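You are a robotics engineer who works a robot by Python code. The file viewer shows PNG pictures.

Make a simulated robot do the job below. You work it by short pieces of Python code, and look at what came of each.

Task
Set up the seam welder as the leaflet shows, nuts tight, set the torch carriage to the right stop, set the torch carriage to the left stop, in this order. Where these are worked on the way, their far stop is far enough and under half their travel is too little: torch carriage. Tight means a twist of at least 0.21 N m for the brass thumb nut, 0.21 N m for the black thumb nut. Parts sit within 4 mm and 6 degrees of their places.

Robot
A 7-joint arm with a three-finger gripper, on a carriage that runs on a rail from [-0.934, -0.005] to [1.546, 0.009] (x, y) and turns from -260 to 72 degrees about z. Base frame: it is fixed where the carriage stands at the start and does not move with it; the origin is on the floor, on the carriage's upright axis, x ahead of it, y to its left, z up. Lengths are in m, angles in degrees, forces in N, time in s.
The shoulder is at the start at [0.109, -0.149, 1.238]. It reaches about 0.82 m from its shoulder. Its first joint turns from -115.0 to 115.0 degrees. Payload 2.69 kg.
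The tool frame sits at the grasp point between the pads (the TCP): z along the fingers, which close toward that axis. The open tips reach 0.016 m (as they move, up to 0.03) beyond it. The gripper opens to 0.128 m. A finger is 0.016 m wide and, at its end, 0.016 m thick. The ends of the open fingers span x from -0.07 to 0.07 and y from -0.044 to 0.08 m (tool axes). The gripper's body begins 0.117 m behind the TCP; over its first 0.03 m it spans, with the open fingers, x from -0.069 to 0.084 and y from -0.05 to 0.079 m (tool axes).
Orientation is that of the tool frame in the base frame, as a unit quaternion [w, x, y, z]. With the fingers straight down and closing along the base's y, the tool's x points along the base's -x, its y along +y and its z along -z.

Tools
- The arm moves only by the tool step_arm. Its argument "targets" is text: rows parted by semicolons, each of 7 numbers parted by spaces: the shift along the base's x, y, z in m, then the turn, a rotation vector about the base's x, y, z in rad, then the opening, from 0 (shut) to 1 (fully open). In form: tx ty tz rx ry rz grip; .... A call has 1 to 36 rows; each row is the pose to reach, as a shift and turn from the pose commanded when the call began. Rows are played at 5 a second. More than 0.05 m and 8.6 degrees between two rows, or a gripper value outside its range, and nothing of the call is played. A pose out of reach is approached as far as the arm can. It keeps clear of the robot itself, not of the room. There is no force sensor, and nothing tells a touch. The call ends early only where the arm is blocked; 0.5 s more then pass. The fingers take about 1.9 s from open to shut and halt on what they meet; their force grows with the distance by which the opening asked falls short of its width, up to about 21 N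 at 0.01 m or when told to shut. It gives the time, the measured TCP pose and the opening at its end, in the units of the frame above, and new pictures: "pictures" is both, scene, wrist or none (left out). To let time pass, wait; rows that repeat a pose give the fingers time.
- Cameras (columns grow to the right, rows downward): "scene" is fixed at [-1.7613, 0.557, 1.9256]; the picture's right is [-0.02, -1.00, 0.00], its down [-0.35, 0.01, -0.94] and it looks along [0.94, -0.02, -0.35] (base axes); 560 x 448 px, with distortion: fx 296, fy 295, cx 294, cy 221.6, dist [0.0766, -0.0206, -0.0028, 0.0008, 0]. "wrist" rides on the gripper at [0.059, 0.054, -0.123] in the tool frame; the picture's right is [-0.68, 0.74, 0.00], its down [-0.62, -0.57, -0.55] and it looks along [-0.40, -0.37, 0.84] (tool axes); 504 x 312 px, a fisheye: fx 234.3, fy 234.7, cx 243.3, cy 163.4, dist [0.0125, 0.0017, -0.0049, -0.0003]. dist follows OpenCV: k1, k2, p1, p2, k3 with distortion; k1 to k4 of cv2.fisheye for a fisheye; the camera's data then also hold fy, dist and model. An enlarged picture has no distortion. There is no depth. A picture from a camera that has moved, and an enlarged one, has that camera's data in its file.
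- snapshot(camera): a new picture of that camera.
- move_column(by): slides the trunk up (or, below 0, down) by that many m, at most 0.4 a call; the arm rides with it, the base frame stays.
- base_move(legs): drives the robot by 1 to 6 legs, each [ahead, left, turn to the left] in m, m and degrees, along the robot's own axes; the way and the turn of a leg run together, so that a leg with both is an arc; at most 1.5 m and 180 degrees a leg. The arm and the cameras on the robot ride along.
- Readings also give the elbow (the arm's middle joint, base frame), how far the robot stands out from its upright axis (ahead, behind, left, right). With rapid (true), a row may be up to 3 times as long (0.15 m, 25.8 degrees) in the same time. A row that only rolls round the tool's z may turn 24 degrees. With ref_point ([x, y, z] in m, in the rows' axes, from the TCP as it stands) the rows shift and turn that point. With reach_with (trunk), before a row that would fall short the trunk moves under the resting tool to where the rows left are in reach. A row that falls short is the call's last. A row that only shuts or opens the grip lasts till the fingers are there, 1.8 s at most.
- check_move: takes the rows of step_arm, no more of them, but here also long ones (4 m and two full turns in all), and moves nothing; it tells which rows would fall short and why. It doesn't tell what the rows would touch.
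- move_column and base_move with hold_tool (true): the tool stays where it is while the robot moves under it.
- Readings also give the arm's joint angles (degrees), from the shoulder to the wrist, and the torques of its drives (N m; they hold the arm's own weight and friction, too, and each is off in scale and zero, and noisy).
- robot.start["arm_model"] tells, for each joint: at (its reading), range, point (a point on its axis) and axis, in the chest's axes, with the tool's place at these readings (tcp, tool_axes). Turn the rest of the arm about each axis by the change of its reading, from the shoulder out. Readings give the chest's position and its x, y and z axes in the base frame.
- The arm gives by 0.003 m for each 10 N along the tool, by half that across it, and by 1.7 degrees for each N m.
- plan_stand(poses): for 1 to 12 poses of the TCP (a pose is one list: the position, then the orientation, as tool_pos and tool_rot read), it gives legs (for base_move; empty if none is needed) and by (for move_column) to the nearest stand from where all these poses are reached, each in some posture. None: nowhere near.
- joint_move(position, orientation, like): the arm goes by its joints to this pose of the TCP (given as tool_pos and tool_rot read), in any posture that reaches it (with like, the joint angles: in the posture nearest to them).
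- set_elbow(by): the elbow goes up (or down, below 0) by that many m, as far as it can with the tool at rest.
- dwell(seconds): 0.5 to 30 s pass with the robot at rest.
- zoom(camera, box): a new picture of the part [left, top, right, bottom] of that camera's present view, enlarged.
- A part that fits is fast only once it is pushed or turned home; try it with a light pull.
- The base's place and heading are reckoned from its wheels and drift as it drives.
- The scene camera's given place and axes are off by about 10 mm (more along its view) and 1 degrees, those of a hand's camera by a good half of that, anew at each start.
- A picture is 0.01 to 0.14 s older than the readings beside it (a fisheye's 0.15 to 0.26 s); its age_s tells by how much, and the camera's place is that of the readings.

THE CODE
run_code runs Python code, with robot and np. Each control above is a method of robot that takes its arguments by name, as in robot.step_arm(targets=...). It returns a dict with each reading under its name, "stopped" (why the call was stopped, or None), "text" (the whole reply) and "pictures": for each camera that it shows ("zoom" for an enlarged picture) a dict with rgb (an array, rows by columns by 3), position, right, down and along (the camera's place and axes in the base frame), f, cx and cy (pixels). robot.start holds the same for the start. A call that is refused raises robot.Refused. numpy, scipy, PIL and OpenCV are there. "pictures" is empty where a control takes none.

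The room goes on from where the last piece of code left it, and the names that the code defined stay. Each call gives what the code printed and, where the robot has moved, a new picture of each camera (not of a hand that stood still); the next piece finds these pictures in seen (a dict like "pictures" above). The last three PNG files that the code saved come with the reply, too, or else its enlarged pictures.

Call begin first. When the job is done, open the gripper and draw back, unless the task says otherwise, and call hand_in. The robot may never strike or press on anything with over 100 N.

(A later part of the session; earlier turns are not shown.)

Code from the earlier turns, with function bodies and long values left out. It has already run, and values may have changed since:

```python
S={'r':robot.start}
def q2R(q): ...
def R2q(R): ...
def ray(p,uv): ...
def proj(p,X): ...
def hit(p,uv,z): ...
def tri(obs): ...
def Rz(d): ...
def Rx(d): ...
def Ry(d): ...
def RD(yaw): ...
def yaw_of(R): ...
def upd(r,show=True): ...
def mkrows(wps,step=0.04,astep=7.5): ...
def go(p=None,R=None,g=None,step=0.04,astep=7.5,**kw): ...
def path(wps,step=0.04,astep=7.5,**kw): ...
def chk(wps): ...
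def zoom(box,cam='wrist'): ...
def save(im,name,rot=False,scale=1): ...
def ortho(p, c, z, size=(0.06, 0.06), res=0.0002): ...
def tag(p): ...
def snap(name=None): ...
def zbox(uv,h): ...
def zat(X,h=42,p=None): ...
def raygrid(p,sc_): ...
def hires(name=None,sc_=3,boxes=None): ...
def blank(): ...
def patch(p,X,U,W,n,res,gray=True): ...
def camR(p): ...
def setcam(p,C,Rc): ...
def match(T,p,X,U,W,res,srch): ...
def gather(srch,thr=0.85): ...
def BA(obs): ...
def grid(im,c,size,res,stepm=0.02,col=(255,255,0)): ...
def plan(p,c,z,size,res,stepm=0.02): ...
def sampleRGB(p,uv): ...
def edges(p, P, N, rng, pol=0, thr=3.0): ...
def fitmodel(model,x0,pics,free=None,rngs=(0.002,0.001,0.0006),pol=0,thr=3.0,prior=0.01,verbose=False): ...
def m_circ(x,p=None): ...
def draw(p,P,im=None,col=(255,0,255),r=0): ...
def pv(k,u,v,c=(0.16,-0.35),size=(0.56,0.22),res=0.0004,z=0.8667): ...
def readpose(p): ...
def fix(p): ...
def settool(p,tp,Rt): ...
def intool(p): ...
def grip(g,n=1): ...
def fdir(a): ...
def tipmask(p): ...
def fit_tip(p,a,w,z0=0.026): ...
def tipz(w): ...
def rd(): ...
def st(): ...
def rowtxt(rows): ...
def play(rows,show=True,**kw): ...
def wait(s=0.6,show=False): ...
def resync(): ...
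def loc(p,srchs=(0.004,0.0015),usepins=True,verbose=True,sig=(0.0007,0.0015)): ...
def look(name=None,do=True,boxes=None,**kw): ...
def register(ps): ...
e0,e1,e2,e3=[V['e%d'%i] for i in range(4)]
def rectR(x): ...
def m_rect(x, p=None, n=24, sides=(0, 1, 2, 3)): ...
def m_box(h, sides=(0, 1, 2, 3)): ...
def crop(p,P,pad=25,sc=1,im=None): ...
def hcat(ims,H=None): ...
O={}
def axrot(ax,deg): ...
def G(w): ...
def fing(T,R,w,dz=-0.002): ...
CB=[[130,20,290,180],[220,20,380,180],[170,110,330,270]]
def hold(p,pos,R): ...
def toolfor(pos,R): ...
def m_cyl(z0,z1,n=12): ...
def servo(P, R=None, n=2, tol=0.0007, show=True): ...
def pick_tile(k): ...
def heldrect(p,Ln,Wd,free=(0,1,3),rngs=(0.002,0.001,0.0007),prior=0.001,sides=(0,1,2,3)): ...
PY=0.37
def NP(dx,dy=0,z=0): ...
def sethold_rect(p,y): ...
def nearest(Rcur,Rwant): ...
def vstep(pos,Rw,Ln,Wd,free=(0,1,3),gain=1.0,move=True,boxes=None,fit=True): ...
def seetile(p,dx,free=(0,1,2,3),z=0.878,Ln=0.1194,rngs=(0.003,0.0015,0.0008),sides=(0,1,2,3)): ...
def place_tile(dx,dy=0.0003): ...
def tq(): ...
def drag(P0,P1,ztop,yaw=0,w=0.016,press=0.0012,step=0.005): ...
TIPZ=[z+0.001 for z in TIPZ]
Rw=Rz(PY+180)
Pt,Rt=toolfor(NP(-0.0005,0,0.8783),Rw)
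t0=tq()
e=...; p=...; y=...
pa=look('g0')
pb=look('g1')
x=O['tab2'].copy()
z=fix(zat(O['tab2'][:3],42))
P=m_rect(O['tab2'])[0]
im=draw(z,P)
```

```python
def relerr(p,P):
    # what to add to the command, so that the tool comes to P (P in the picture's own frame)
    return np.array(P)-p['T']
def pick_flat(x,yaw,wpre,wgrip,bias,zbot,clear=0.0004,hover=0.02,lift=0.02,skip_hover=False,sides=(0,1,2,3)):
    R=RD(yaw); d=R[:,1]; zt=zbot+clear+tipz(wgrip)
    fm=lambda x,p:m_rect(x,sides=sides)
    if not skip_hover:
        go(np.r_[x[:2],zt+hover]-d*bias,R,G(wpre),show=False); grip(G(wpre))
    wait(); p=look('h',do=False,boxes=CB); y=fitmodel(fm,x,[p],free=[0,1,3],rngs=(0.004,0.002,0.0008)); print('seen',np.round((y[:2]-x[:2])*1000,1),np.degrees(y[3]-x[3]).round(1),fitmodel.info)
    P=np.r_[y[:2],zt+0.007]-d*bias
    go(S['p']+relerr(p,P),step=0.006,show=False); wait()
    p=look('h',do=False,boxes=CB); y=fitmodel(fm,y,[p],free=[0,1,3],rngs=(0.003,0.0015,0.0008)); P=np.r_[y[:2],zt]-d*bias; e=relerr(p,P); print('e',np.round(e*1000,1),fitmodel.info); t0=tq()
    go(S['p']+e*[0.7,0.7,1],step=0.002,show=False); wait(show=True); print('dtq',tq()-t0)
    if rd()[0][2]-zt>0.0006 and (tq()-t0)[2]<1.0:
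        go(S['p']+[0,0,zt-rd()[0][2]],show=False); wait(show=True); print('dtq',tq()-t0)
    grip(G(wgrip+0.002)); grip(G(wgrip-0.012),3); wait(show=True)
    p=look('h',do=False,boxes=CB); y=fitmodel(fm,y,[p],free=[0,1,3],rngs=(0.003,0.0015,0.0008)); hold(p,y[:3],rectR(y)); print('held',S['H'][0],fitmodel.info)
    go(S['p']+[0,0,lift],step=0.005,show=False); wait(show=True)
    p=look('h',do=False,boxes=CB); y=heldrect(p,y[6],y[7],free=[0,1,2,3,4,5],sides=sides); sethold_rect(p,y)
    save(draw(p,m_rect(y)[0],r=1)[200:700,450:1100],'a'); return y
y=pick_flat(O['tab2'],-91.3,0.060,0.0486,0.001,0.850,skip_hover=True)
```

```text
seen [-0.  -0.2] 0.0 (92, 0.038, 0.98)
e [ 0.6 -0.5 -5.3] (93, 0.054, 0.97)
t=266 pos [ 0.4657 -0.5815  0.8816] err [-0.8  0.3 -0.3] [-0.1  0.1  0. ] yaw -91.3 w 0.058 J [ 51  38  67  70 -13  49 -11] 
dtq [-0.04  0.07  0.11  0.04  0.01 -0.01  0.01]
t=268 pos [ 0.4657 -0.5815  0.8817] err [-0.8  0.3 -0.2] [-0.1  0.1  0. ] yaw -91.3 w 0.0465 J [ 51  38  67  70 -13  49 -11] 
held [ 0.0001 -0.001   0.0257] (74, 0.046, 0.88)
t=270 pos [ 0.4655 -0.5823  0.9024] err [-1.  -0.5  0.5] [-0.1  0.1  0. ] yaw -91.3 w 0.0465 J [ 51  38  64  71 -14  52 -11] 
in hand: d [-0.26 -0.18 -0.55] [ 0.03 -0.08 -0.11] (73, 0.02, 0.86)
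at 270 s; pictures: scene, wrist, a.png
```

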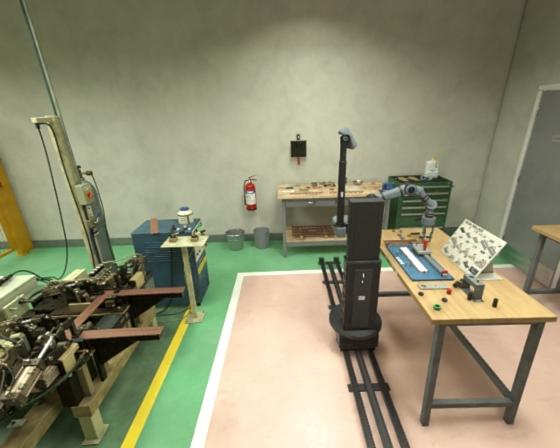

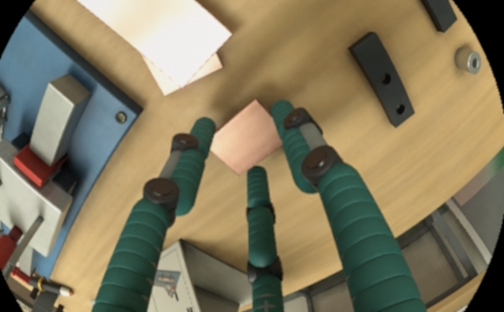

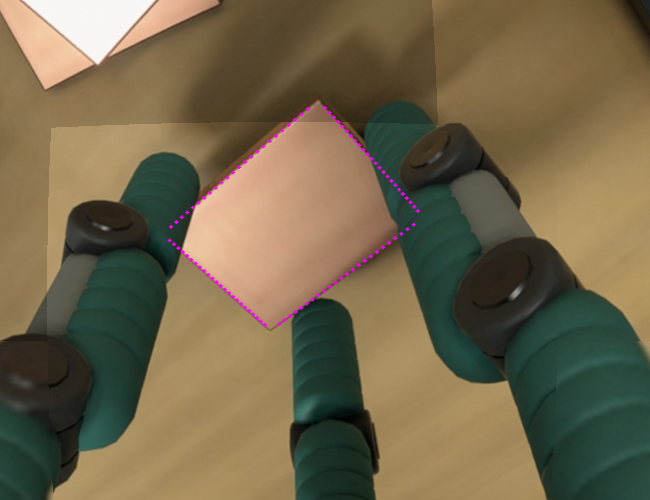

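```python
TL_,TW_=O['tab2'][6],O['tab2'][7]
Rcur=S['R']@S['H'][1]; Rw=nearest(RD(0)@S['H'][1],Rz(PY+90)); 
tgt=NP(-0.160,0.0006,0.8843)
Pt,Rt=toolfor(tgt,Rw); print(Pt,yaw_of(Rt))
path([(np.r_[S['p'][:2],0.97],None),(np.r_[0.47,-0.36,0.98],RD(-45)),(np.r_[0.3,-0.35,0.98],Rt),(np.r_[Pt[:2],0.98],Rt),(Pt+[0,0,0.02],Rt)],step=0.03,show=False); wait(show=True)
p,y,e=vstep(tgt+[0,0,0.010],Rw,TL_,TW_,free=(0,1,3))
p,y,e=vstep(tgt+[0,0,0.003],Rw,TL_,TW_,gain=0.8,fit=False)
p,y,e=vstep(tgt+[0,0,0.0],Rw,TL_,TW_,move=False,fit=False)
save(draw(p,m_rect(y)[0],r=1)[150:700,400:1150],'a')
```

```text
[-0.0028 -0.3531  0.9105] 1.1186726211269538
t=277 pos [-0.0038 -0.3547  0.9317] err [-1.  -1.5  1.2] [0.2 0.2 0.1] yaw 1.2 w 0.0465 J [  98   52   50   98   -9   38 -161] 
loc n=13+3 res 0.11 d [0.12 0.17 0.29] [ 0.06  0.01 -0.01]
in hand: d [-0.1  -0.48  0.  ] [-0.45  0.    0.  ] (74, 0.176, 0.53)
  to go [  1.07   1.85 -11.35] [ 0.04 -0.26  0.36]
loc n=11+3 res 0.11 d [-0.57  1.24  0.37] [-0.06 -0.04 -0.02]
  to go [-0.49 -0.21 -5.92] [0.05 0.29 0.33]
loc n=10+3 res 0.13 d [ 0.21 -0.21  0.42] [-0.01 -0.01  0.04]
  to go [ 0.53 -1.27 -4.48] [ 0.03 -0.17 -0.18]
at 281 s; pictures: scene, wrist, a.png
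```

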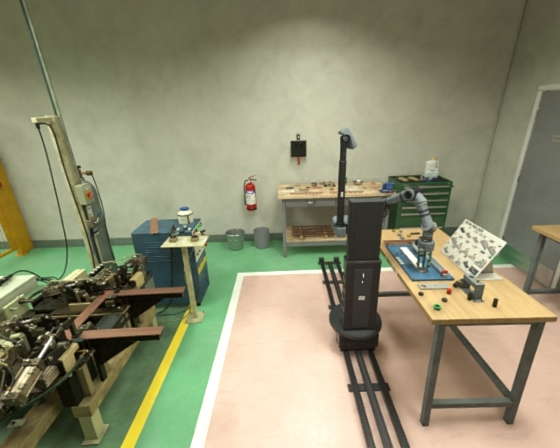

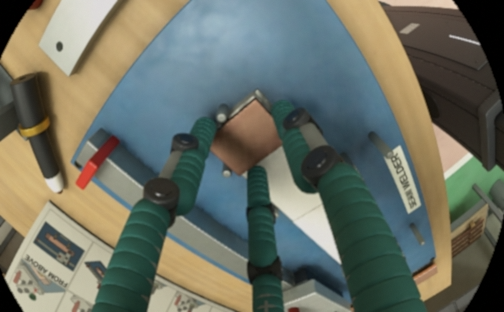

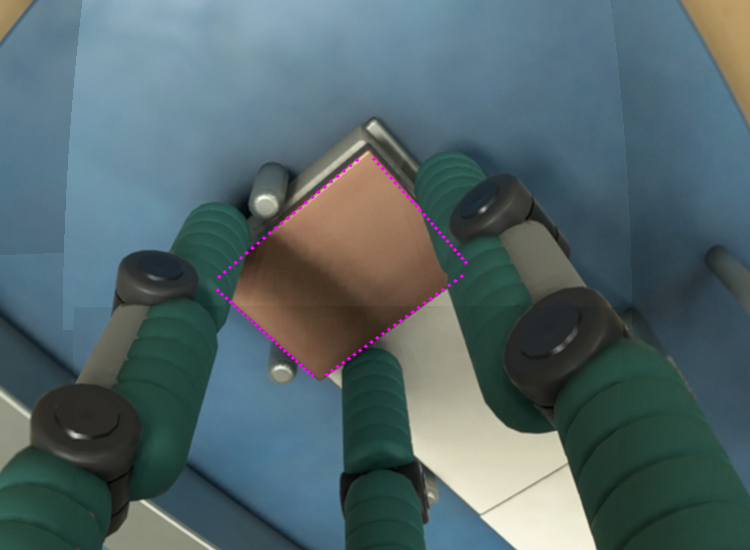

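```python
t0=tq()
go(S['p']+[0,-0.0012,-0.0038],step=0.0015,show=False)
p,y,e=vstep(NP(-0.1615,0,0.8843),Rw,TL_,TW_,move=False,fit=False); print(tq()-t0)
go(S['p']+e*[1,0.8,1]+[-0.0008,0,0],step=0.001,show=False)
p,y,e=vstep(NP(-0.1615,0,0.8843),Rw,TL_,TW_,move=False,fit=False); print(tq()-t0)
for w in (0.044,0.049,0.054): grip(G(w),2)
go(S['p']+[0,0,0.03],step=0.006,show=False); wait(); p=look('h')
def seerect(p,x0,free=(0,1,2,3),rngs=(0.003,0.0015,0.0008),sides=(0,1,2,3)):
    x=fitmodel(lambda x,q:m_rect(x,sides=sides),x0,p if isinstance(p,list) else [p],free=list(free),rngs=rngs)
    d=Rz(-PY)@(x[:3]-NP(0,0,0)); print('part at dx %.1f dy %.1f z %.1f yaw %.2f'%(d[0]*1000,d[1]*1000,d[2]*1000,np.degrees(x[3])-PY),np.round(np.degrees(x[4:6]),2),x[6:8],fitmodel.info); return x
y=seerect(p,np.r_[NP(-0.161,0,0.8843),np.radians(90+PY),0,0,TL_,TW_])
z=fix(zat(y[:3],42)); settool(z,p['T'],p['RT']); save(draw(z,m_rect(y)[0]),'a')
```

```text
loc n=10+2 res 0.13 d [ 0.49 -0.01  0.1 ] [ 0.04 -0.02 -0.01]
  to go [-1.58 -0.39 -1.85] [-0.01 -0.1  -0.18]
[ 0.03  0.    1.23  0.71 -0.01  0.04 -0.03]
loc n=10+2 res 0.15 d [0.56 0.57 0.91] [-0.1  -0.01  0.05]
  to go [-1.03 -0.46 -1.76] [ 0.03  0.08 -0.18]
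[ 0.82  0.43  1.94  0.34 -0.22 -0.51  0.03]
loc n=12+5 res 0.18 d [-0.04  1.02  0.92] [-0.09  0.04  0.01]
part at dx -161.2 dy 1.2 z 887.5 yaw 90.29 [0. 0.] [0.0487 0.0379] (89, 0.063, 0.93)
at 288 s; pictures: scene, wrist, a.png
```

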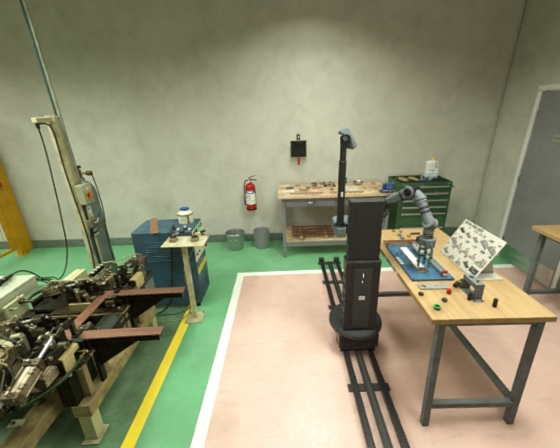

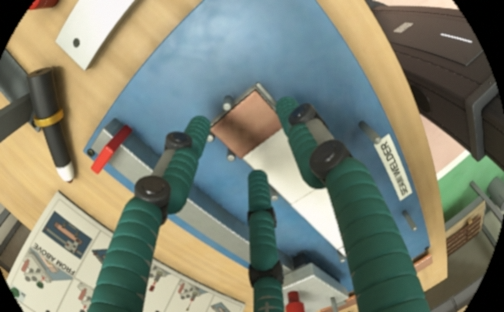

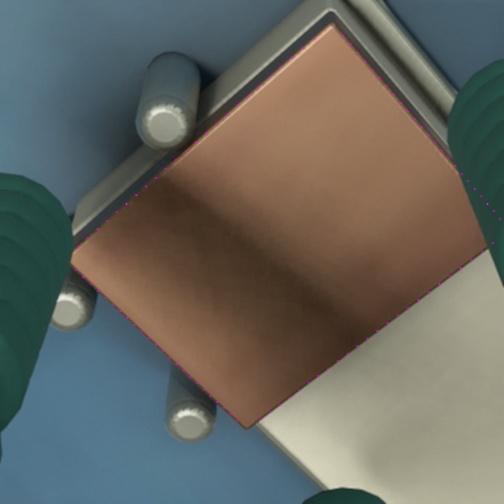

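```python
pa=p
go(NP(-0.13,0.03,0.96),Rx(-28)@RD(-47.7),G(0.10),show=False); wait(show=True); pb=look('h')
y=seerect([pa,pb],np.r_[NP(-0.161,0.001,0.885),np.radians(90+PY),0,0,TL_,TW_],free=(0,1,2,3,4,5,6,7))
z=fix(zat(y[:3],42)); settool(z,pb['T'],pb['RT']); save(draw(z,m_rect(y)[0]),'a',scale=1.6)
```

```text
t=290 pos [ 0.0257 -0.325   0.9599] err [-1.4 -0.2 -0.1] [ 0.1  0.1 -0.2] yaw -44.3 w 0.1005 J [  60  111   54   91   33   47 -173] 
loc n=35+3 res 0.12 d [ 0.84 -0.07  0.01] [-0.06  0.02 -0.06]
part at dx -160.4 dy 0.7 z 885.5 yaw 90.09 [0.77 0.41] [0.049  0.0387] (186, 0.059, 0.97)
at 290 s; pictures: scene, wrist, a.png
```

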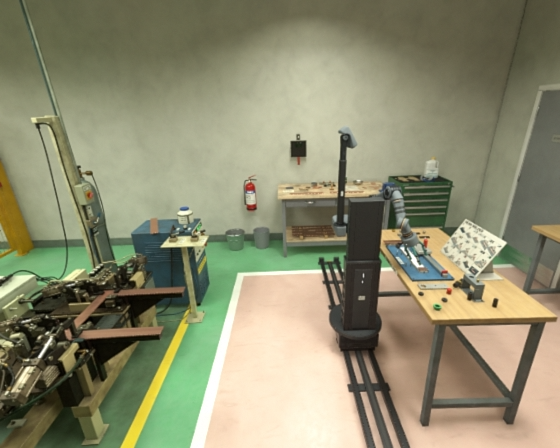

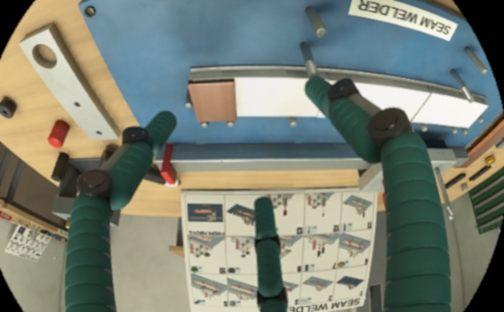

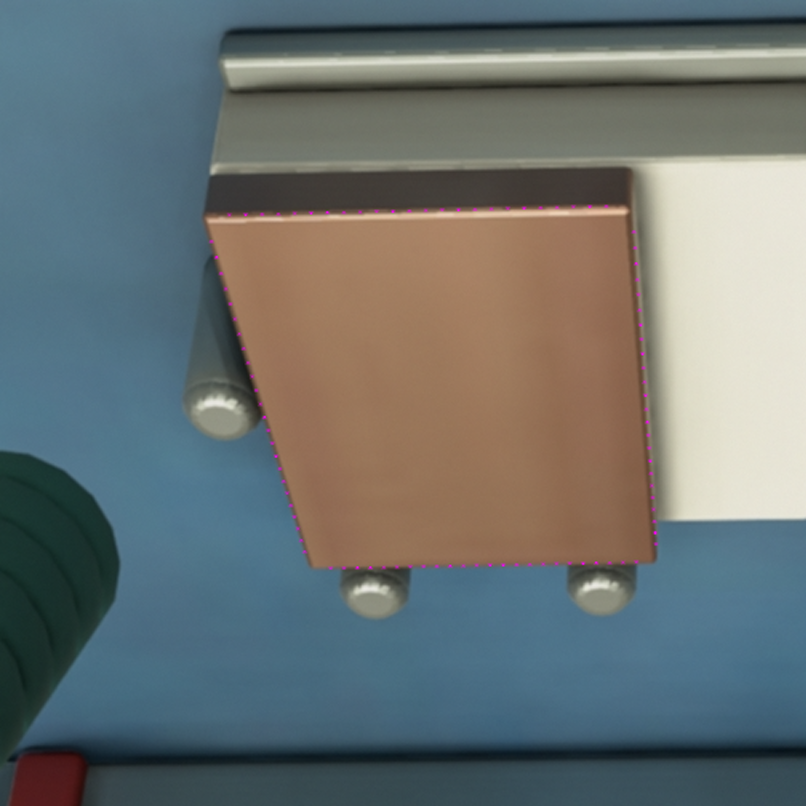

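```python
path([(NP(-0.1,0,0.99),RD(-47.7)),(np.r_[0.46,-0.36,0.99],RD(-89.45),G(0.084))],show=False)
x=O['strip'].copy()
y=pick_flat(x,-89.45,0.084,0.072,0.012,0.860,clear=0.0,lift=0.015)
print(S['H'])
```

```text
seen [1.9 0.6] 0.2 (70, 0.087, 0.71)
e [-0.1 -2.2 -8.5] (67, 0.108, 0.64)
t=300 pos [ 0.4713 -0.3856  0.8888] err [ 0.3 -0.4  0.7] [ 0.3 -0.3  0.1] yaw -89.3 w 0.0843 J [ 16  81  53 111  -4  19 -13] 
dtq [-0.01  0.05  0.08  0.22  0.01 -0.04  0.03]
t=302 pos [ 0.4713 -0.3855  0.889 ] err [ 0.3 -0.3  0.9] [ 0.3 -0.3  0.2] yaw -89.2 w 0.0714 J [ 16  81  53 111  -4  19 -13] 
held [-0.0007  0.0106  0.0229] (57, 0.118, 0.7)
t=304 pos [ 0.4689 -0.3857  0.9032] err [-2.1 -0.5  0.1] [0.3 0.  0.1] yaw -89.3 w 0.0714 J [ 16  81  50 112  -5  21 -13] 
in hand: d [-0.12  0.65 -0.13] [ 0.09 -0.24  0.07] (53, 0.069, 0.85)
(array([-0.0001,  0.0105,  0.0231]), array([[-0.9999,  0.0016,  0.0112],
       [ 0.0017,  1.    ,  0.0027],
       [-0.0112,  0.0027, -0.9999]]))
at 303 s; pictures: scene, wrist, a.png
```

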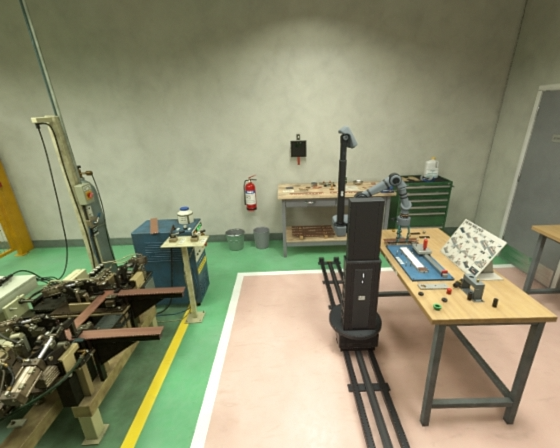

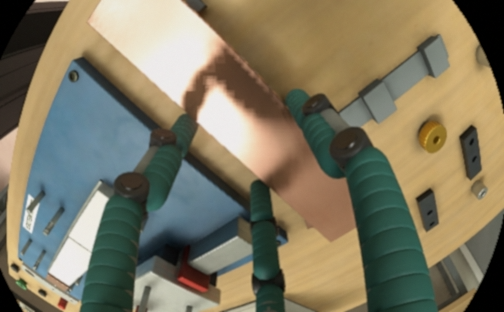

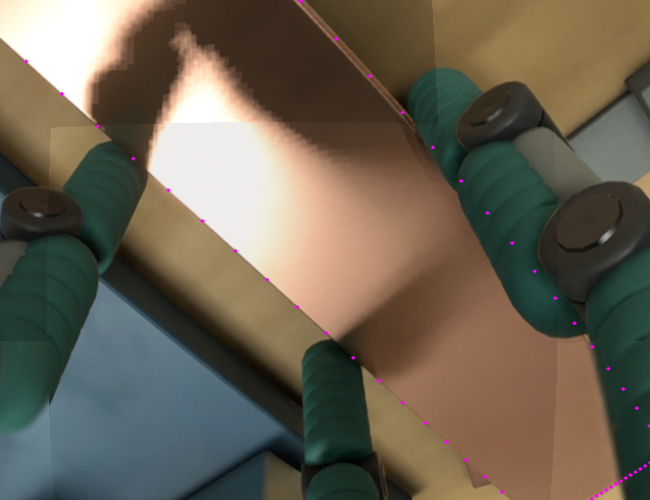

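```python
Rw=nearest(RD(0)@S['H'][1],Rz(0))
Pt,Rt=toolfor([0.605,-0.250,0.8565],Rw)
path([(np.r_[S['p'][:2],0.96],None),(np.r_[0.58,-0.33,0.97],RD(-45)),(Pt+[0,0,0.06],Rt),(Pt+[0,0,0.006],Rt,None,0.012)],step=0.025,astep=5,show=False); wait(show=True); t0=tq()
go(S['p']+[0,0,Pt[2]-rd()[0][2]],step=0.002,show=False); wait(show=True); print(tq()-t0)
for w in (0.068,0.074,0.084): grip(G(w),2)
go(S['p']+[0,0,0.06],step=0.01,show=False); wait(); p=look('h',do=False)
O['strip']=fitmodel(m_rect,np.r_[0.605,-0.25,0.856,0,0,0,0.2796,0.0497],[p],free=[0,1,3],rngs=(0.004,0.002,0.001)); print(O['strip'],fitmodel.info)
path([(np.r_[0.55,-0.35,0.97],RD(-60),G(0.056)),(np.r_[0.470,-0.509,0.93],RD(-110.5))],show=False); wait(show=True); p=look('h')
x=O['tab1'].copy(); x[2]=0.856; x[6:8]=TL_,TW_
O['tab1']=x=fitmodel(m_rect,x,[p],free=[0,1,3],rngs=(0.004,0.002,0.001)); print(x,np.degrees(x[3]),fitmodel.info)
O['barB']=fitmodel(m_rect,O['barB'],[p],free=[0,1,3],rngs=(0.002,0.001)); print(O['barB'],fitmodel.info)
for yw in (np.degrees(x[3])-90,np.degrees(x[3])-90-15):
    f_=fing(np.r_[x[:2],0.881],RD(yw),0.055); print(yw,f_[:,1].max())
im=plan(p,(0.475,-0.505),0.856,(0.12,0.12),0.0002,0.01)
save(im,'a')
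```

```text
t=310 pos [ 0.6051 -0.2619  0.8868] err [-0.1 -1.3  1.3] [ 0.1  0.  -0.3] yaw -0.4 w 0.0714 J [ -5  76  50 126 -10   5 -64] 
t=312 pos [ 0.6046 -0.2607  0.8795] err [-0.6 -0.1  1.2] [ 0.2  0.  -0.2] yaw -0.3 w 0.0714 J [ -5  78  52 125 -10   4 -63] 
[ 0.08  0.    0.04 -0.25  0.    0.16  0.03]
[ 0.6038 -0.2513  0.856  -0.0048  0.      0.      0.2796  0.0497] (71, 0.15, 0.54)
t=321 pos [ 0.4686 -0.5085  0.9305] err [-1.4  0.5  0.5] [-0.1 -0.2  0.2] yaw -110.3 w 0.0558 J [ 29  65  58  83 -11  45   4] 
loc: too few 2
[ 0.4698 -0.5093  0.856  -0.3622  0.      0.      0.0487  0.0379] -20.754526618795282 (89, 0.043, 0.87)
[ 0.4877 -0.4727  0.8621 -0.0035  0.      0.      0.05    0.012 ] (94, 0.312, 0.46)
-110.75452661879528 -0.4662477535010726
-125.75452661879528 -0.4659654739376555
at 321 s; pictures: scene, wrist, a.png
```

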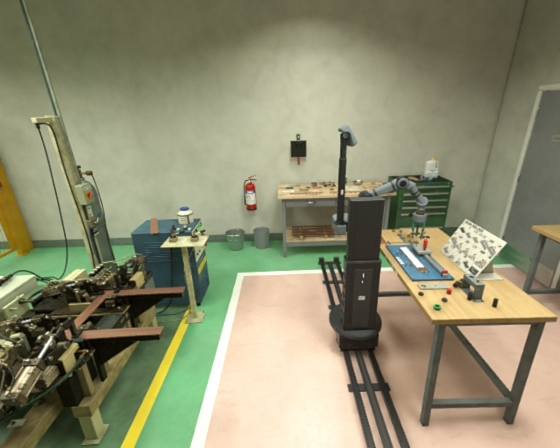

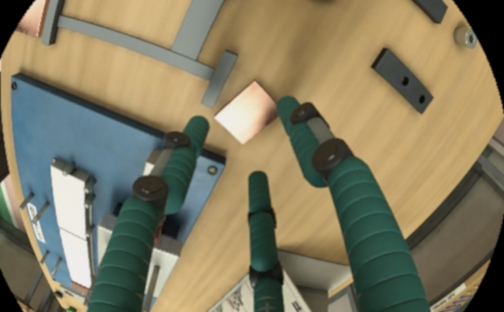

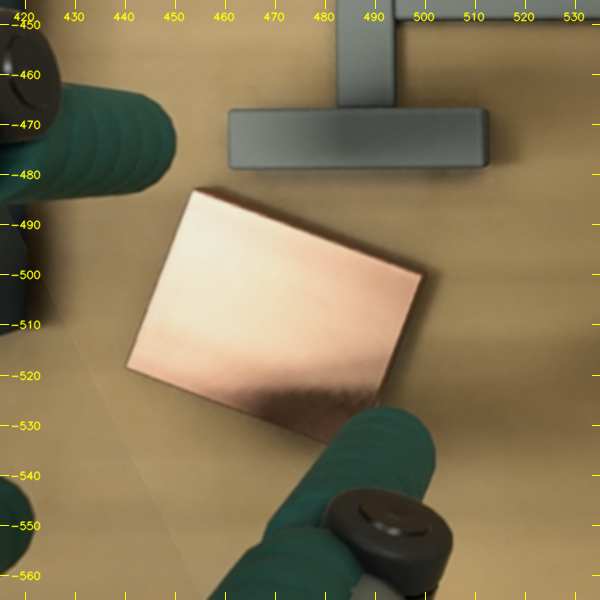

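```python
def pick_flat(x,yaw,wpre,wgrip,off,zbot,clear=0.0004,hover=0.02,lift=0.02,sides=(0,1,2,3),squeeze=0.012):
    R=RD(yaw); zt=zbot+clear+tipz(wgrip); off=np.r_[off[0],off[1],0]
    fm=lambda x,p:m_rect(x,sides=sides)
    go(np.r_[x[:2],zt+hover]+off,R,G(wpre),show=False); grip(G(wpre))
    wait(); p=look('h',do=False,boxes=CB); y=fitmodel(fm,x,[p],free=[0,1,3],rngs=(0.004,0.002,0.0008)); print('seen',np.round((y[:2]-x[:2])*1000,1),np.degrees(y[3]-x[3]).round(1),fitmodel.info)
    P=np.r_[y[:2],zt+min(hover-0.005,x[2]-zbot+0.006)]+off
    go(S['p']+relerr(p,P),step=0.006,show=False); wait()
    p=look('h',do=False,boxes=CB); y=fitmodel(fm,y,[p],free=[0,1,3],rngs=(0.003,0.0015,0.0008)); P=np.r_[y[:2],zt]+off; e=relerr(p,P); print('e',np.round(e*1000,1),fitmodel.info); t0=tq()
    go(S['p']+e*[0.7,0.7,1],step=0.002,show=False); wait(show=True); print('dtq',tq()-t0)
    if rd()[0][2]-zt>0.0025: raise RuntimeError('fingers held up')
    if rd()[0][2]-zt>0.0006 and abs((tq()-t0)[2])<0.8:
        go(S['p']+[0,0,zt-rd()[0][2]],show=False); wait(show=True); print('dtq',tq()-t0)
    grip(G(wgrip+0.002)); grip(G(wgrip-squeeze),3); wait(show=True)
    p=look('h',do=False,boxes=CB); y=fitmodel(fm,y,[p],free=[0,1,3],rngs=(0.003,0.0015,0.0008)); hold(p,y[:3],rectR(y)); print('held',S['H'][0],fitmodel.info)
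    go(S['p']+[0,0,lift],step=0.005,show=False); wait(show=True)
    p=look('h',do=False,boxes=CB); y=heldrect(p,y[6],y[7],free=[0,1,2,3,4,5],sides=sides,prior=0.0005); sethold_rect(p,y)
    save(draw(p,m_rect(y)[0],r=1)[200:700,450:1100],'a'); return y
a=O['tab1'][3]; t_=np.array([np.cos(a),np.sin(a)]); n_=np.array([-t_[1],t_[0]])
go(np.r_[0.470,-0.509,0.93],RD(np.degrees(a)-30),show=False)
y=pick_flat(O['tab1'],np.degrees(a)-30,0.0545,0.0486,-0.0013*n_+0.0003*t_,0.850)
```

```text
seen [-0.3 -1.1] 0.6 (83, 0.115, 0.6)
e [ -0.3  -1.3 -11.8] (87, 0.101, 0.68)
t=329 pos [ 0.471  -0.5121  0.8829] err [ 0.8 -1.   1.7] [ 0.1 -0.2 -0.1] yaw -50.9 w 0.0541 J [ 36  57  64  85  -9  36 -51] 
dtq [ 0.02 -0.07 -0.14 -0.02 -0.01  0.    0.  ]
t=330 pos [ 0.469  -0.5133  0.8798] err [-1.2 -2.2  0.4] [ 0.1 -0.2 -0.1] yaw -50.9 w 0.0541 J [ 36  57  64  85  -9  36 -51] 
dtq [-0.08  0.16 -0.26  0.07 -0.01  0.    0.  ]
t=332 pos [ 0.469  -0.5133  0.88  ] err [-1.2 -2.2  0.6] [ 0.2 -0.1 -0.1] yaw -50.9 w 0.0471 J [ 36  57  64  85  -9  36 -51] 
held [-0.0004  0.0012  0.024 ] (78, 0.102, 0.59)
t=334 pos [ 0.4694 -0.5122  0.8994] err [-0.8 -1.1  0. ] [ 0.2 -0.1 -0.1] yaw -50.9 w 0.0471 J [ 36  57  61  86 -10  38 -52] 
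in hand: d [-0.05 -0.26  0.3 ] [ 0.02 -0.02  0.  ] (78, 0.112, 0.67)
at 334 s; pictures: scene, wrist, a.png
```

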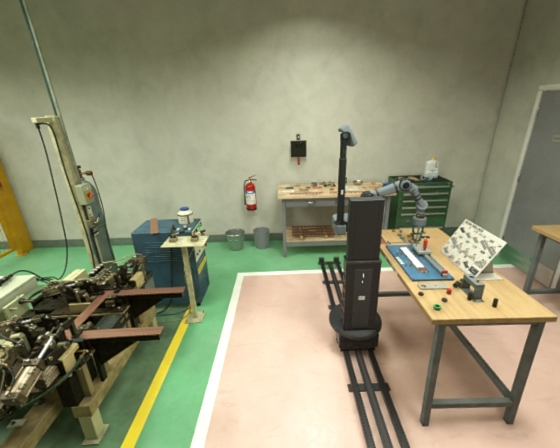

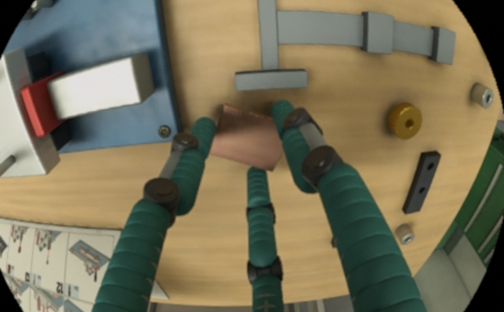

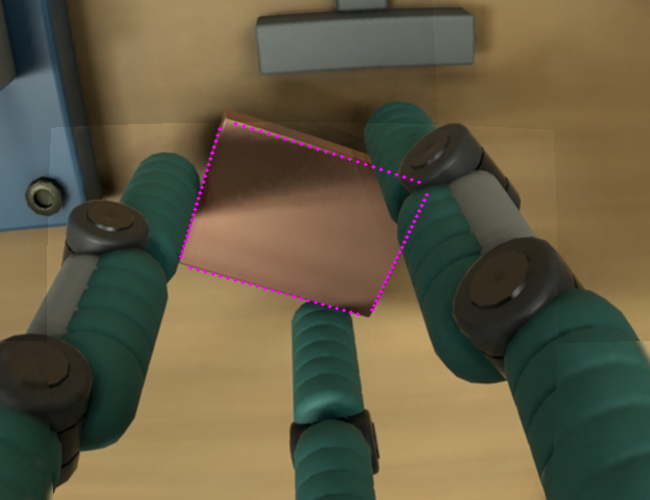

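```python
Rw=nearest(RD(-120)@S['H'][1],Rz(PY+90)); 
tgt=NP(0.159,0.0008,0.8848)
Pt,Rt=toolfor(tgt,Rw); print(Pt,yaw_of(Rt))
path([(np.r_[S['p'][:2],0.96],None),(np.r_[0.45,-0.35,0.97],Rt),(np.r_[Pt[:2],0.96],Rt),(Pt+[0,0,0.02],Rt)],step=0.025,show=False); wait(show=True)
p,y,e=vstep(tgt+[0,0,0.010],Rw,TL_,TW_,fit=False)
p,y,e=vstep(tgt+[0,0,0.003],Rw,TL_,TW_,gain=0.8,fit=False); t0=tq()
p,y,e=vstep(tgt+[0,0,0.0],Rw,TL_,TW_,move=False,fit=False); print(tq()-t0)
save(draw(p,m_rect(y)[0],r=1)[150:700,400:1150],'a')
```

```text
[ 0.3156 -0.3512  0.9085] -118.28029511900118
t=339 pos [ 0.3133 -0.3523  0.9271] err [-2.3 -1.1 -1.4] [ 0.1  0.1 -0. ] yaw -118.3 w 0.0471 J [ 24  99  48 113  -6  23 -10] 
loc n=6+2 res 0.18 d [1.04 0.41 1.49] [0.03 0.02 0.07]
  to go [  1.33   0.75 -10.08] [-0.16 -0.21  0.12]
loc n=4+2 res 0.13 d [ 0.4  -0.05  0.19] [-0.1   0.03 -0.05]
  to go [-0.64 -0.49 -7.  ] [0.3  0.3  0.14]
loc n=3+1 res 0.08 d [-0.09  0.69  0.78] [-0.01  0.03 -0.02]
  to go [ 0.22 -0.02 -4.07] [-0.15 -0.12 -0.47]
[ 0.39 -0.29  0.24 -0.12 -0.08  0.07  0.06]
at 343 s; pictures: scene, wrist, a.png
```

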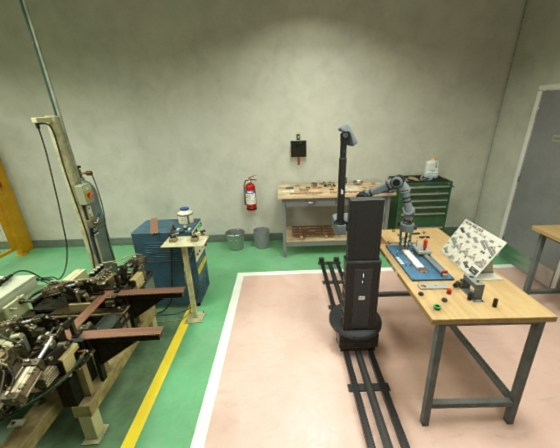

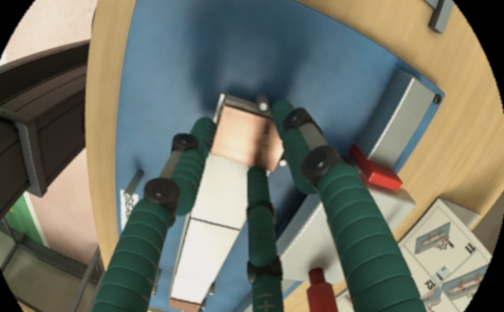

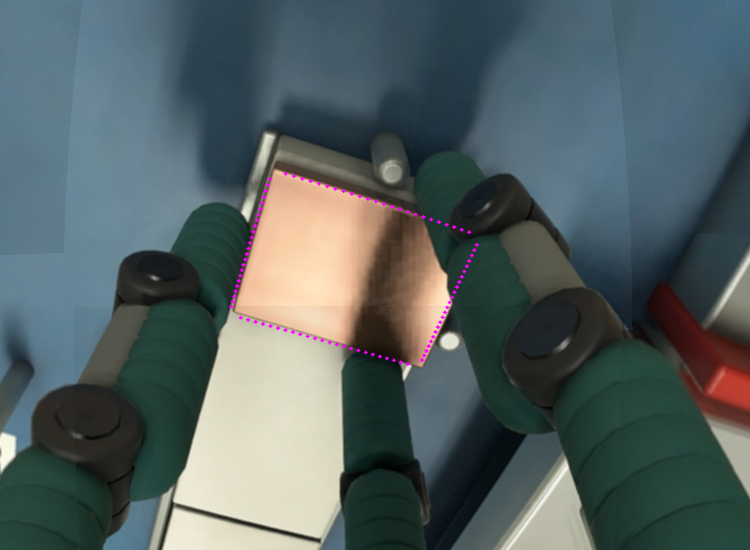

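```python
y=heldrect(p,0.049,0.0385,free=(0,1,3),rngs=(0.003,0.002,0.001),prior=0.05); sethold_rect(p,y); im=draw(p,m_rect(y)[0],r=1)[200:650,500:1000]
p,y,e=vstep(NP(0.1595,0.0006,0.8848+0.002),Rw,0.049,0.0385,gain=0.9,fit=False); 
p,y,e=vstep(NP(0.1605,0.0003,0.8848),Rw,0.049,0.0385,move=False,fit=False); print(tq()-t0)
go(S['p']+e*[1,0.8,1]+[0.0012,0,0.0004],step=0.001,show=False)
p,y,e=vstep(NP(0.1605,0.0003,0.8848),Rw,0.049,0.0385,move=False,fit=False); print(tq()-t0)
save(np.hstack([im,draw(p,m_rect(y)[0],r=1)[200:650,500:1000]]),'a')
```

```text
in hand: d [-0.07 -0.67  0.  ] [0.11 0.   0.  ] (72, 0.098, 0.62)
loc n=3+1 res 0.09 d [-0.06  0.76  0.76] [-0.02  0.03 -0.03]
  to go [ 0.77  0.38 -2.06] [-0.15 -0.12 -0.57]
loc n=3+2 res 0.17 d [-0.15  0.7   0.11] [-0.02  0.05 -0.01]
  to go [-0.12  0.84 -3.41] [0.08 0.12 0.05]
[ 0.23 -0.33  1.43  0.39 -0.15  0.3   0.13]
loc n=3+3 res 0.12 d [0.39 0.13 0.72] [-0.09  0.07  0.1 ]
  to go [ 0.2  -0.16 -1.73] [ 0.39 -0.05  0.01]
[-0.15 -0.28  3.24  1.69 -0.03  0.65  0.08]
at 346 s; pictures: scene, wrist, a.png
```

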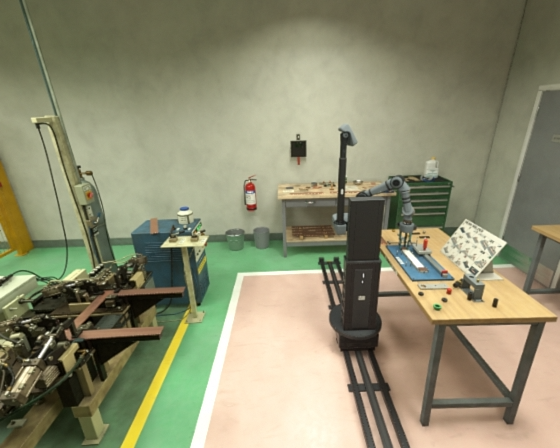

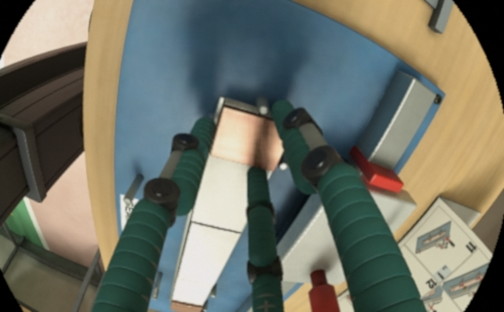

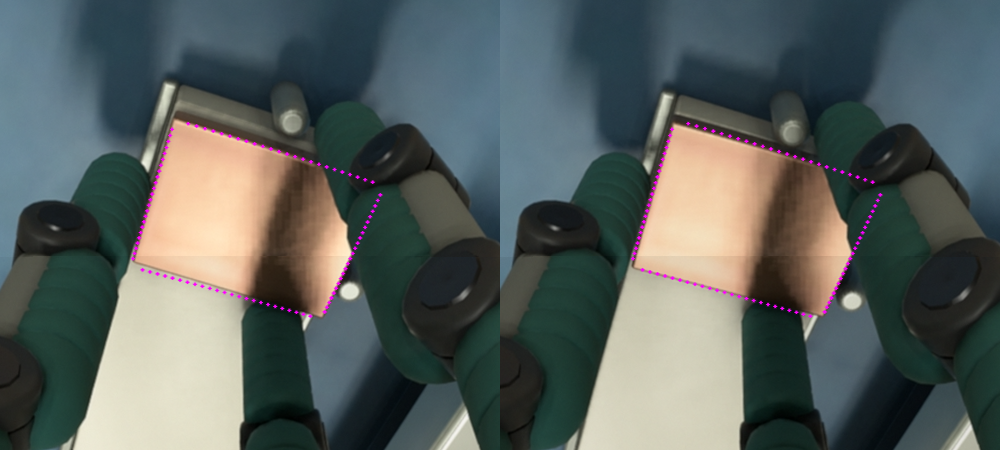

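```python
TIPZ=[z-0.001 for z in TIPZ]
go(S['p']+[0,0,0.002],show=False)
for w in (0.044,0.049,0.054): grip(G(w),2)
go(S['p']+[0,0,0.04],step=0.006,show=False); grip(G(0.09)); wait(); pa=look('h')
go(NP(0.12,0.02,0.97),Rx(-15)@RD(-20),show=False); wait(); pb=look('h')
yl=seerect([pa,pb],np.r_[NP(0.160,0.0,0.885),np.radians(90+PY),0,0,TL_,TW_],free=(0,1,2,3,4,5,6,7))
ims=[]
for q in (pb,):
    z=fix(zat(yl[:3],36)); settool(z,q['T'],q['RT']); save(draw(z,m_rect(yl)[0]),'a',scale=1.3)
```

```text
loc n=9+2 res 0.20 d [-0.54  1.68 -0.61] [-0.03  0.1  -0.04]
loc n=22+6 res 0.10 d [0.84 1.02 0.14] [-0.04 -0.01 -0.06]
part at dx 160.0 dy 0.3 z 884.5 yaw 91.01 [ 0.33 -2.83] [0.0493 0.0395] (188, 0.053, 0.76)
at 356 s; pictures: scene, wrist, a.png
```

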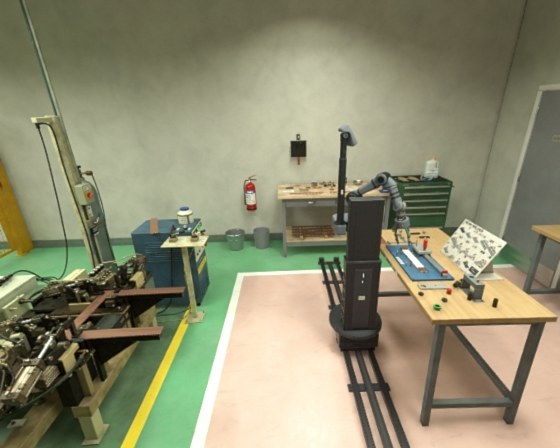

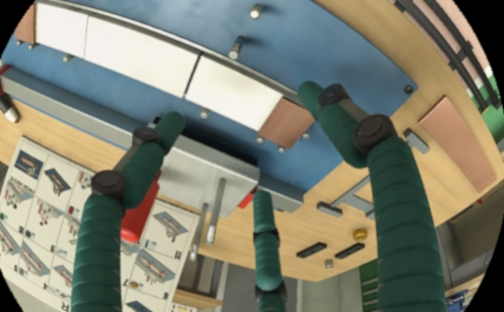

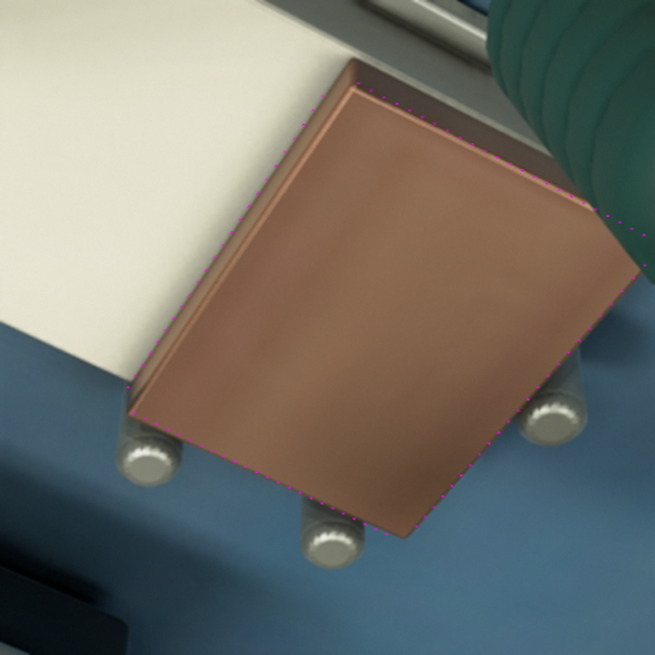

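```python
x=O['strip'].copy(); x[2]=0.855
path([(np.r_[0.45,-0.33,0.98],RD(0),G(0.084)),(np.r_[0.60,-0.27,0.95],RD(np.degrees(x[3])))],show=False)
y=pick_flat(x,np.degrees(x[3]),0.084,0.072,[0,-0.012],0.850,clear=0.0004,lift=0.02)
print(S['H'])
```

```text
seen [-0.9  0. ] -0.0 (65, 0.111, 0.65)
e [  0.7   0.4 -10.9] (62, 0.093, 0.74)
t=364 pos [ 0.6039 -0.2637  0.8781] err [-0.9 -1.1 -0. ] [ 0.1 -0.1  0.1] yaw -0.2 w 0.084 J [-15  88  54 118  -2  10 -75] 
dtq [ 0.09 -0.03 -0.14 -0.03 -0.01  0.01  0.  ]
t=366 pos [ 0.6044 -0.262   0.878 ] err [-0.4  0.6 -0.1] [-0.  -0.1  0.2] yaw -0.1 w 0.0716 J [-15  88  54 118  -3   9 -75] 
held [0.0017 0.0109 0.023 ] (46, 0.1, 0.63)
t=368 pos [ 0.6039 -0.2635  0.8984] err [-0.9 -0.9  0.3] [-0.  -0.1  0.1] yaw -0.2 w 0.0716 J [-15  88  50 120  -3  12 -76] 
in hand: d [ 1.31 -0.08 -0.47] [ 0.1  -0.42  0.  ] (57, 0.076, 0.77)
(array([0.0004, 0.0108, 0.0235]), array([[-1.    ,  0.0039,  0.0078],
       [ 0.0039,  1.    , -0.0009],
       [-0.0078, -0.0009, -1.    ]]))
at 368 s; pictures: scene, wrist, a.png
```

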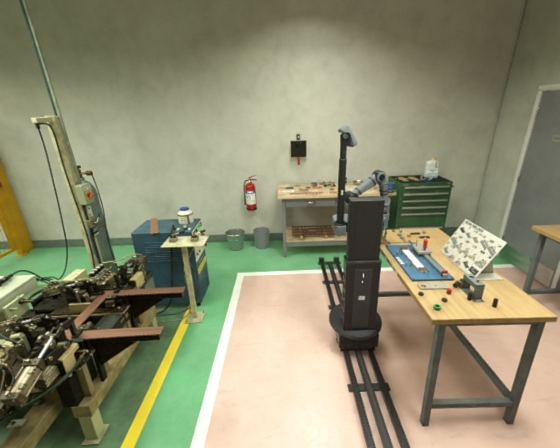

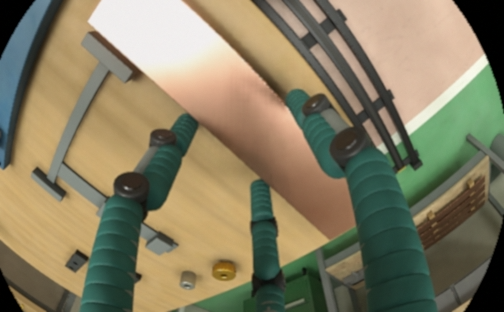

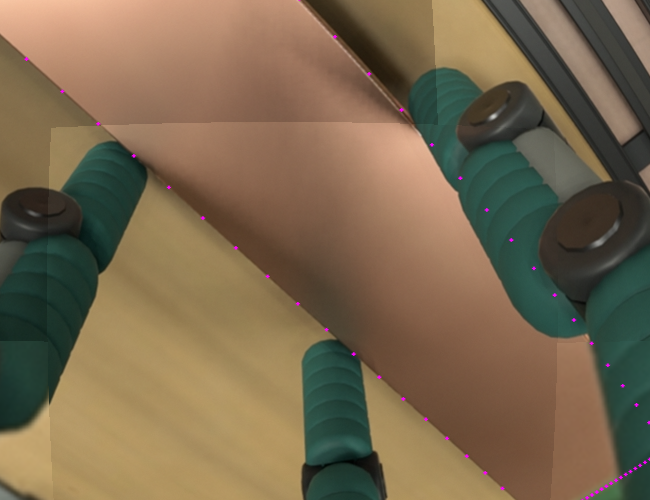

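```python
Rw=nearest(RD(0)@S['H'][1],Rz(PY)); SL,SW=0.2790,0.0492
tgt=NP(-0.0002,0.0005,0.885)
Pt,Rt=toolfor(tgt,Rw); print(Pt,yaw_of(Rt))
path([(np.r_[S['p'][:2],0.96],None),(np.r_[0.50,-0.36,0.965],Rt),(np.r_[Pt[:2],0.965],Rt),(Pt+[0,0,0.02],Rt,None,0.012)],step=0.025,show=False); wait(show=True)
p,y,e=vstep(tgt+[0,0,0.012],Rw,SL,SW,free=(0,1,2,3,4,5))
p,y,e=vstep(tgt+[0,0,0.012],Rw,SL,SW,free=(0,1,2,3,4,5),move=False)
ims=[]
for dx in (-0.14,0.14):
    z=fix(zat(NP(dx,0,0.89),40)); settool(z,p['T'],p['RT']); ims.append(draw(z,m_rect(y,n=60)[0]))
save(np.hstack(ims),'a',scale=1.3)
```

```text
[ 0.1577 -0.3644  0.9085] 0.14714405879185238
t=374 pos [ 0.1555 -0.3664  0.927 ] err [-2.2 -2.  -1.5] [-0.1  0.2 -0.1] yaw 0.0 w 0.0716 J [  44   96   54   94  -10   36 -149] 
loc n=14+0 res 0.17 d [0.73 0.36 0.59] [ 0.02 -0.02  0.03]
in hand: d [ 0.6  -0.06 -0.19] [-0.21  0.34 -0.66] (57, 0.023, 0.95)
  to go [ 0.92  1.76 -6.92] [ 0.72 -0.63  0.33]
loc n=11+0 res 0.16 d [-0.02  0.88  1.03] [-0.01  0.04 -0.03]
in hand: d [ 0.07 -0.01 -0.01] [-0.03  0.04 -0.04] (50, 0.044, 0.88)
  to go [-0.02 -0.6  -0.31] [-0.08 -0.09 -0.2 ]
at 376 s; pictures: scene, wrist, a.png
```

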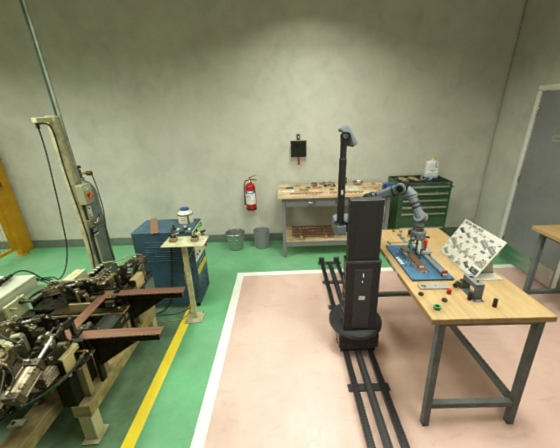

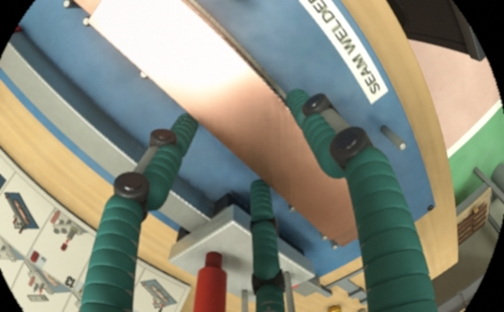

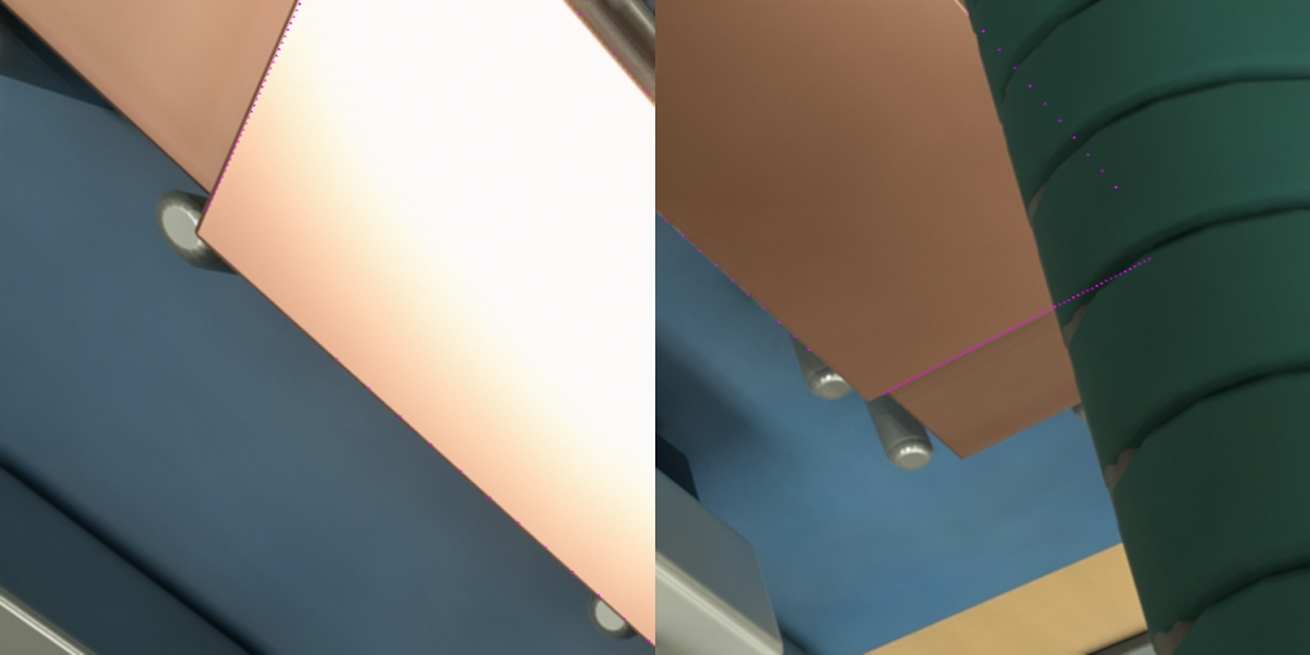

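```python
def delta(y,pos,Rw,p):
    e=np.array(pos)-y[:3]; dR=Rw@rectR(y).T; arm=y[:3]-p['T']; return S['p']+e+arm-dR@arm,dR@S['R']
Rw2=Ry(1.6)@Rw
P1,R1=delta(y,NP(-0.003,0.0006,0.885+0.012),Rw2,p); go(P1,R1,show=False)
go(P1+[0,0,-0.0068],step=0.002,show=False)
p,y,e=vstep(NP(-0.003,0.0006,0.8902),Rw2,SL,SW,fit=False,move=False); t0=tq()
go(S['p']+[e[0]+0.0045,e[1]*0.7,e[2]*0.7],step=0.001,show=False)
p,y,e=vstep(NP(0.0008,0.0006,0.8902),Rw2,SL,SW,fit=True,move=False); print(tq()-t0)
P=m_rect(y)[0]; print('ends',[np.round(Rz(-PY)@(y[:3]+rectR(y)@[s*SL/2,0,0]-NP(0,0,0))*1000,1) for s in(1,-1)])
ims=[]
for dx in (-0.14,0.14):
    z=fix(zat(NP(dx,0,0.89),40)); settool(z,p['T'],p['RT']); ims.append(z['rgb'])
save(np.hstack(ims),'a')
```

```text
loc n=12+3 res 0.20 d [0.26 0.83 0.57] [-0.1   0.02  0.04]
  to go [ 0.08 -2.01  0.27] [0.07 0.55 0.33]
loc n=10+2 res 0.19 d [0.48 0.16 0.35] [-0.02 -0.06 -0.05]
in hand: d [ 0.01 -0.02  0.  ] [-0.02  0.    0.  ] (61, 0.038, 0.92)
  to go [-1.01 -0.3  -0.11] [0.04 0.51 0.25]
[-0.46 -0.22  0.25  0.28  0.18  0.23  0.07]
ends [array([141.3,   0.3, 887.6]), array([-137.7,    1.5,  893. ])]
at 381 s; pictures: scene, wrist, a.png
```

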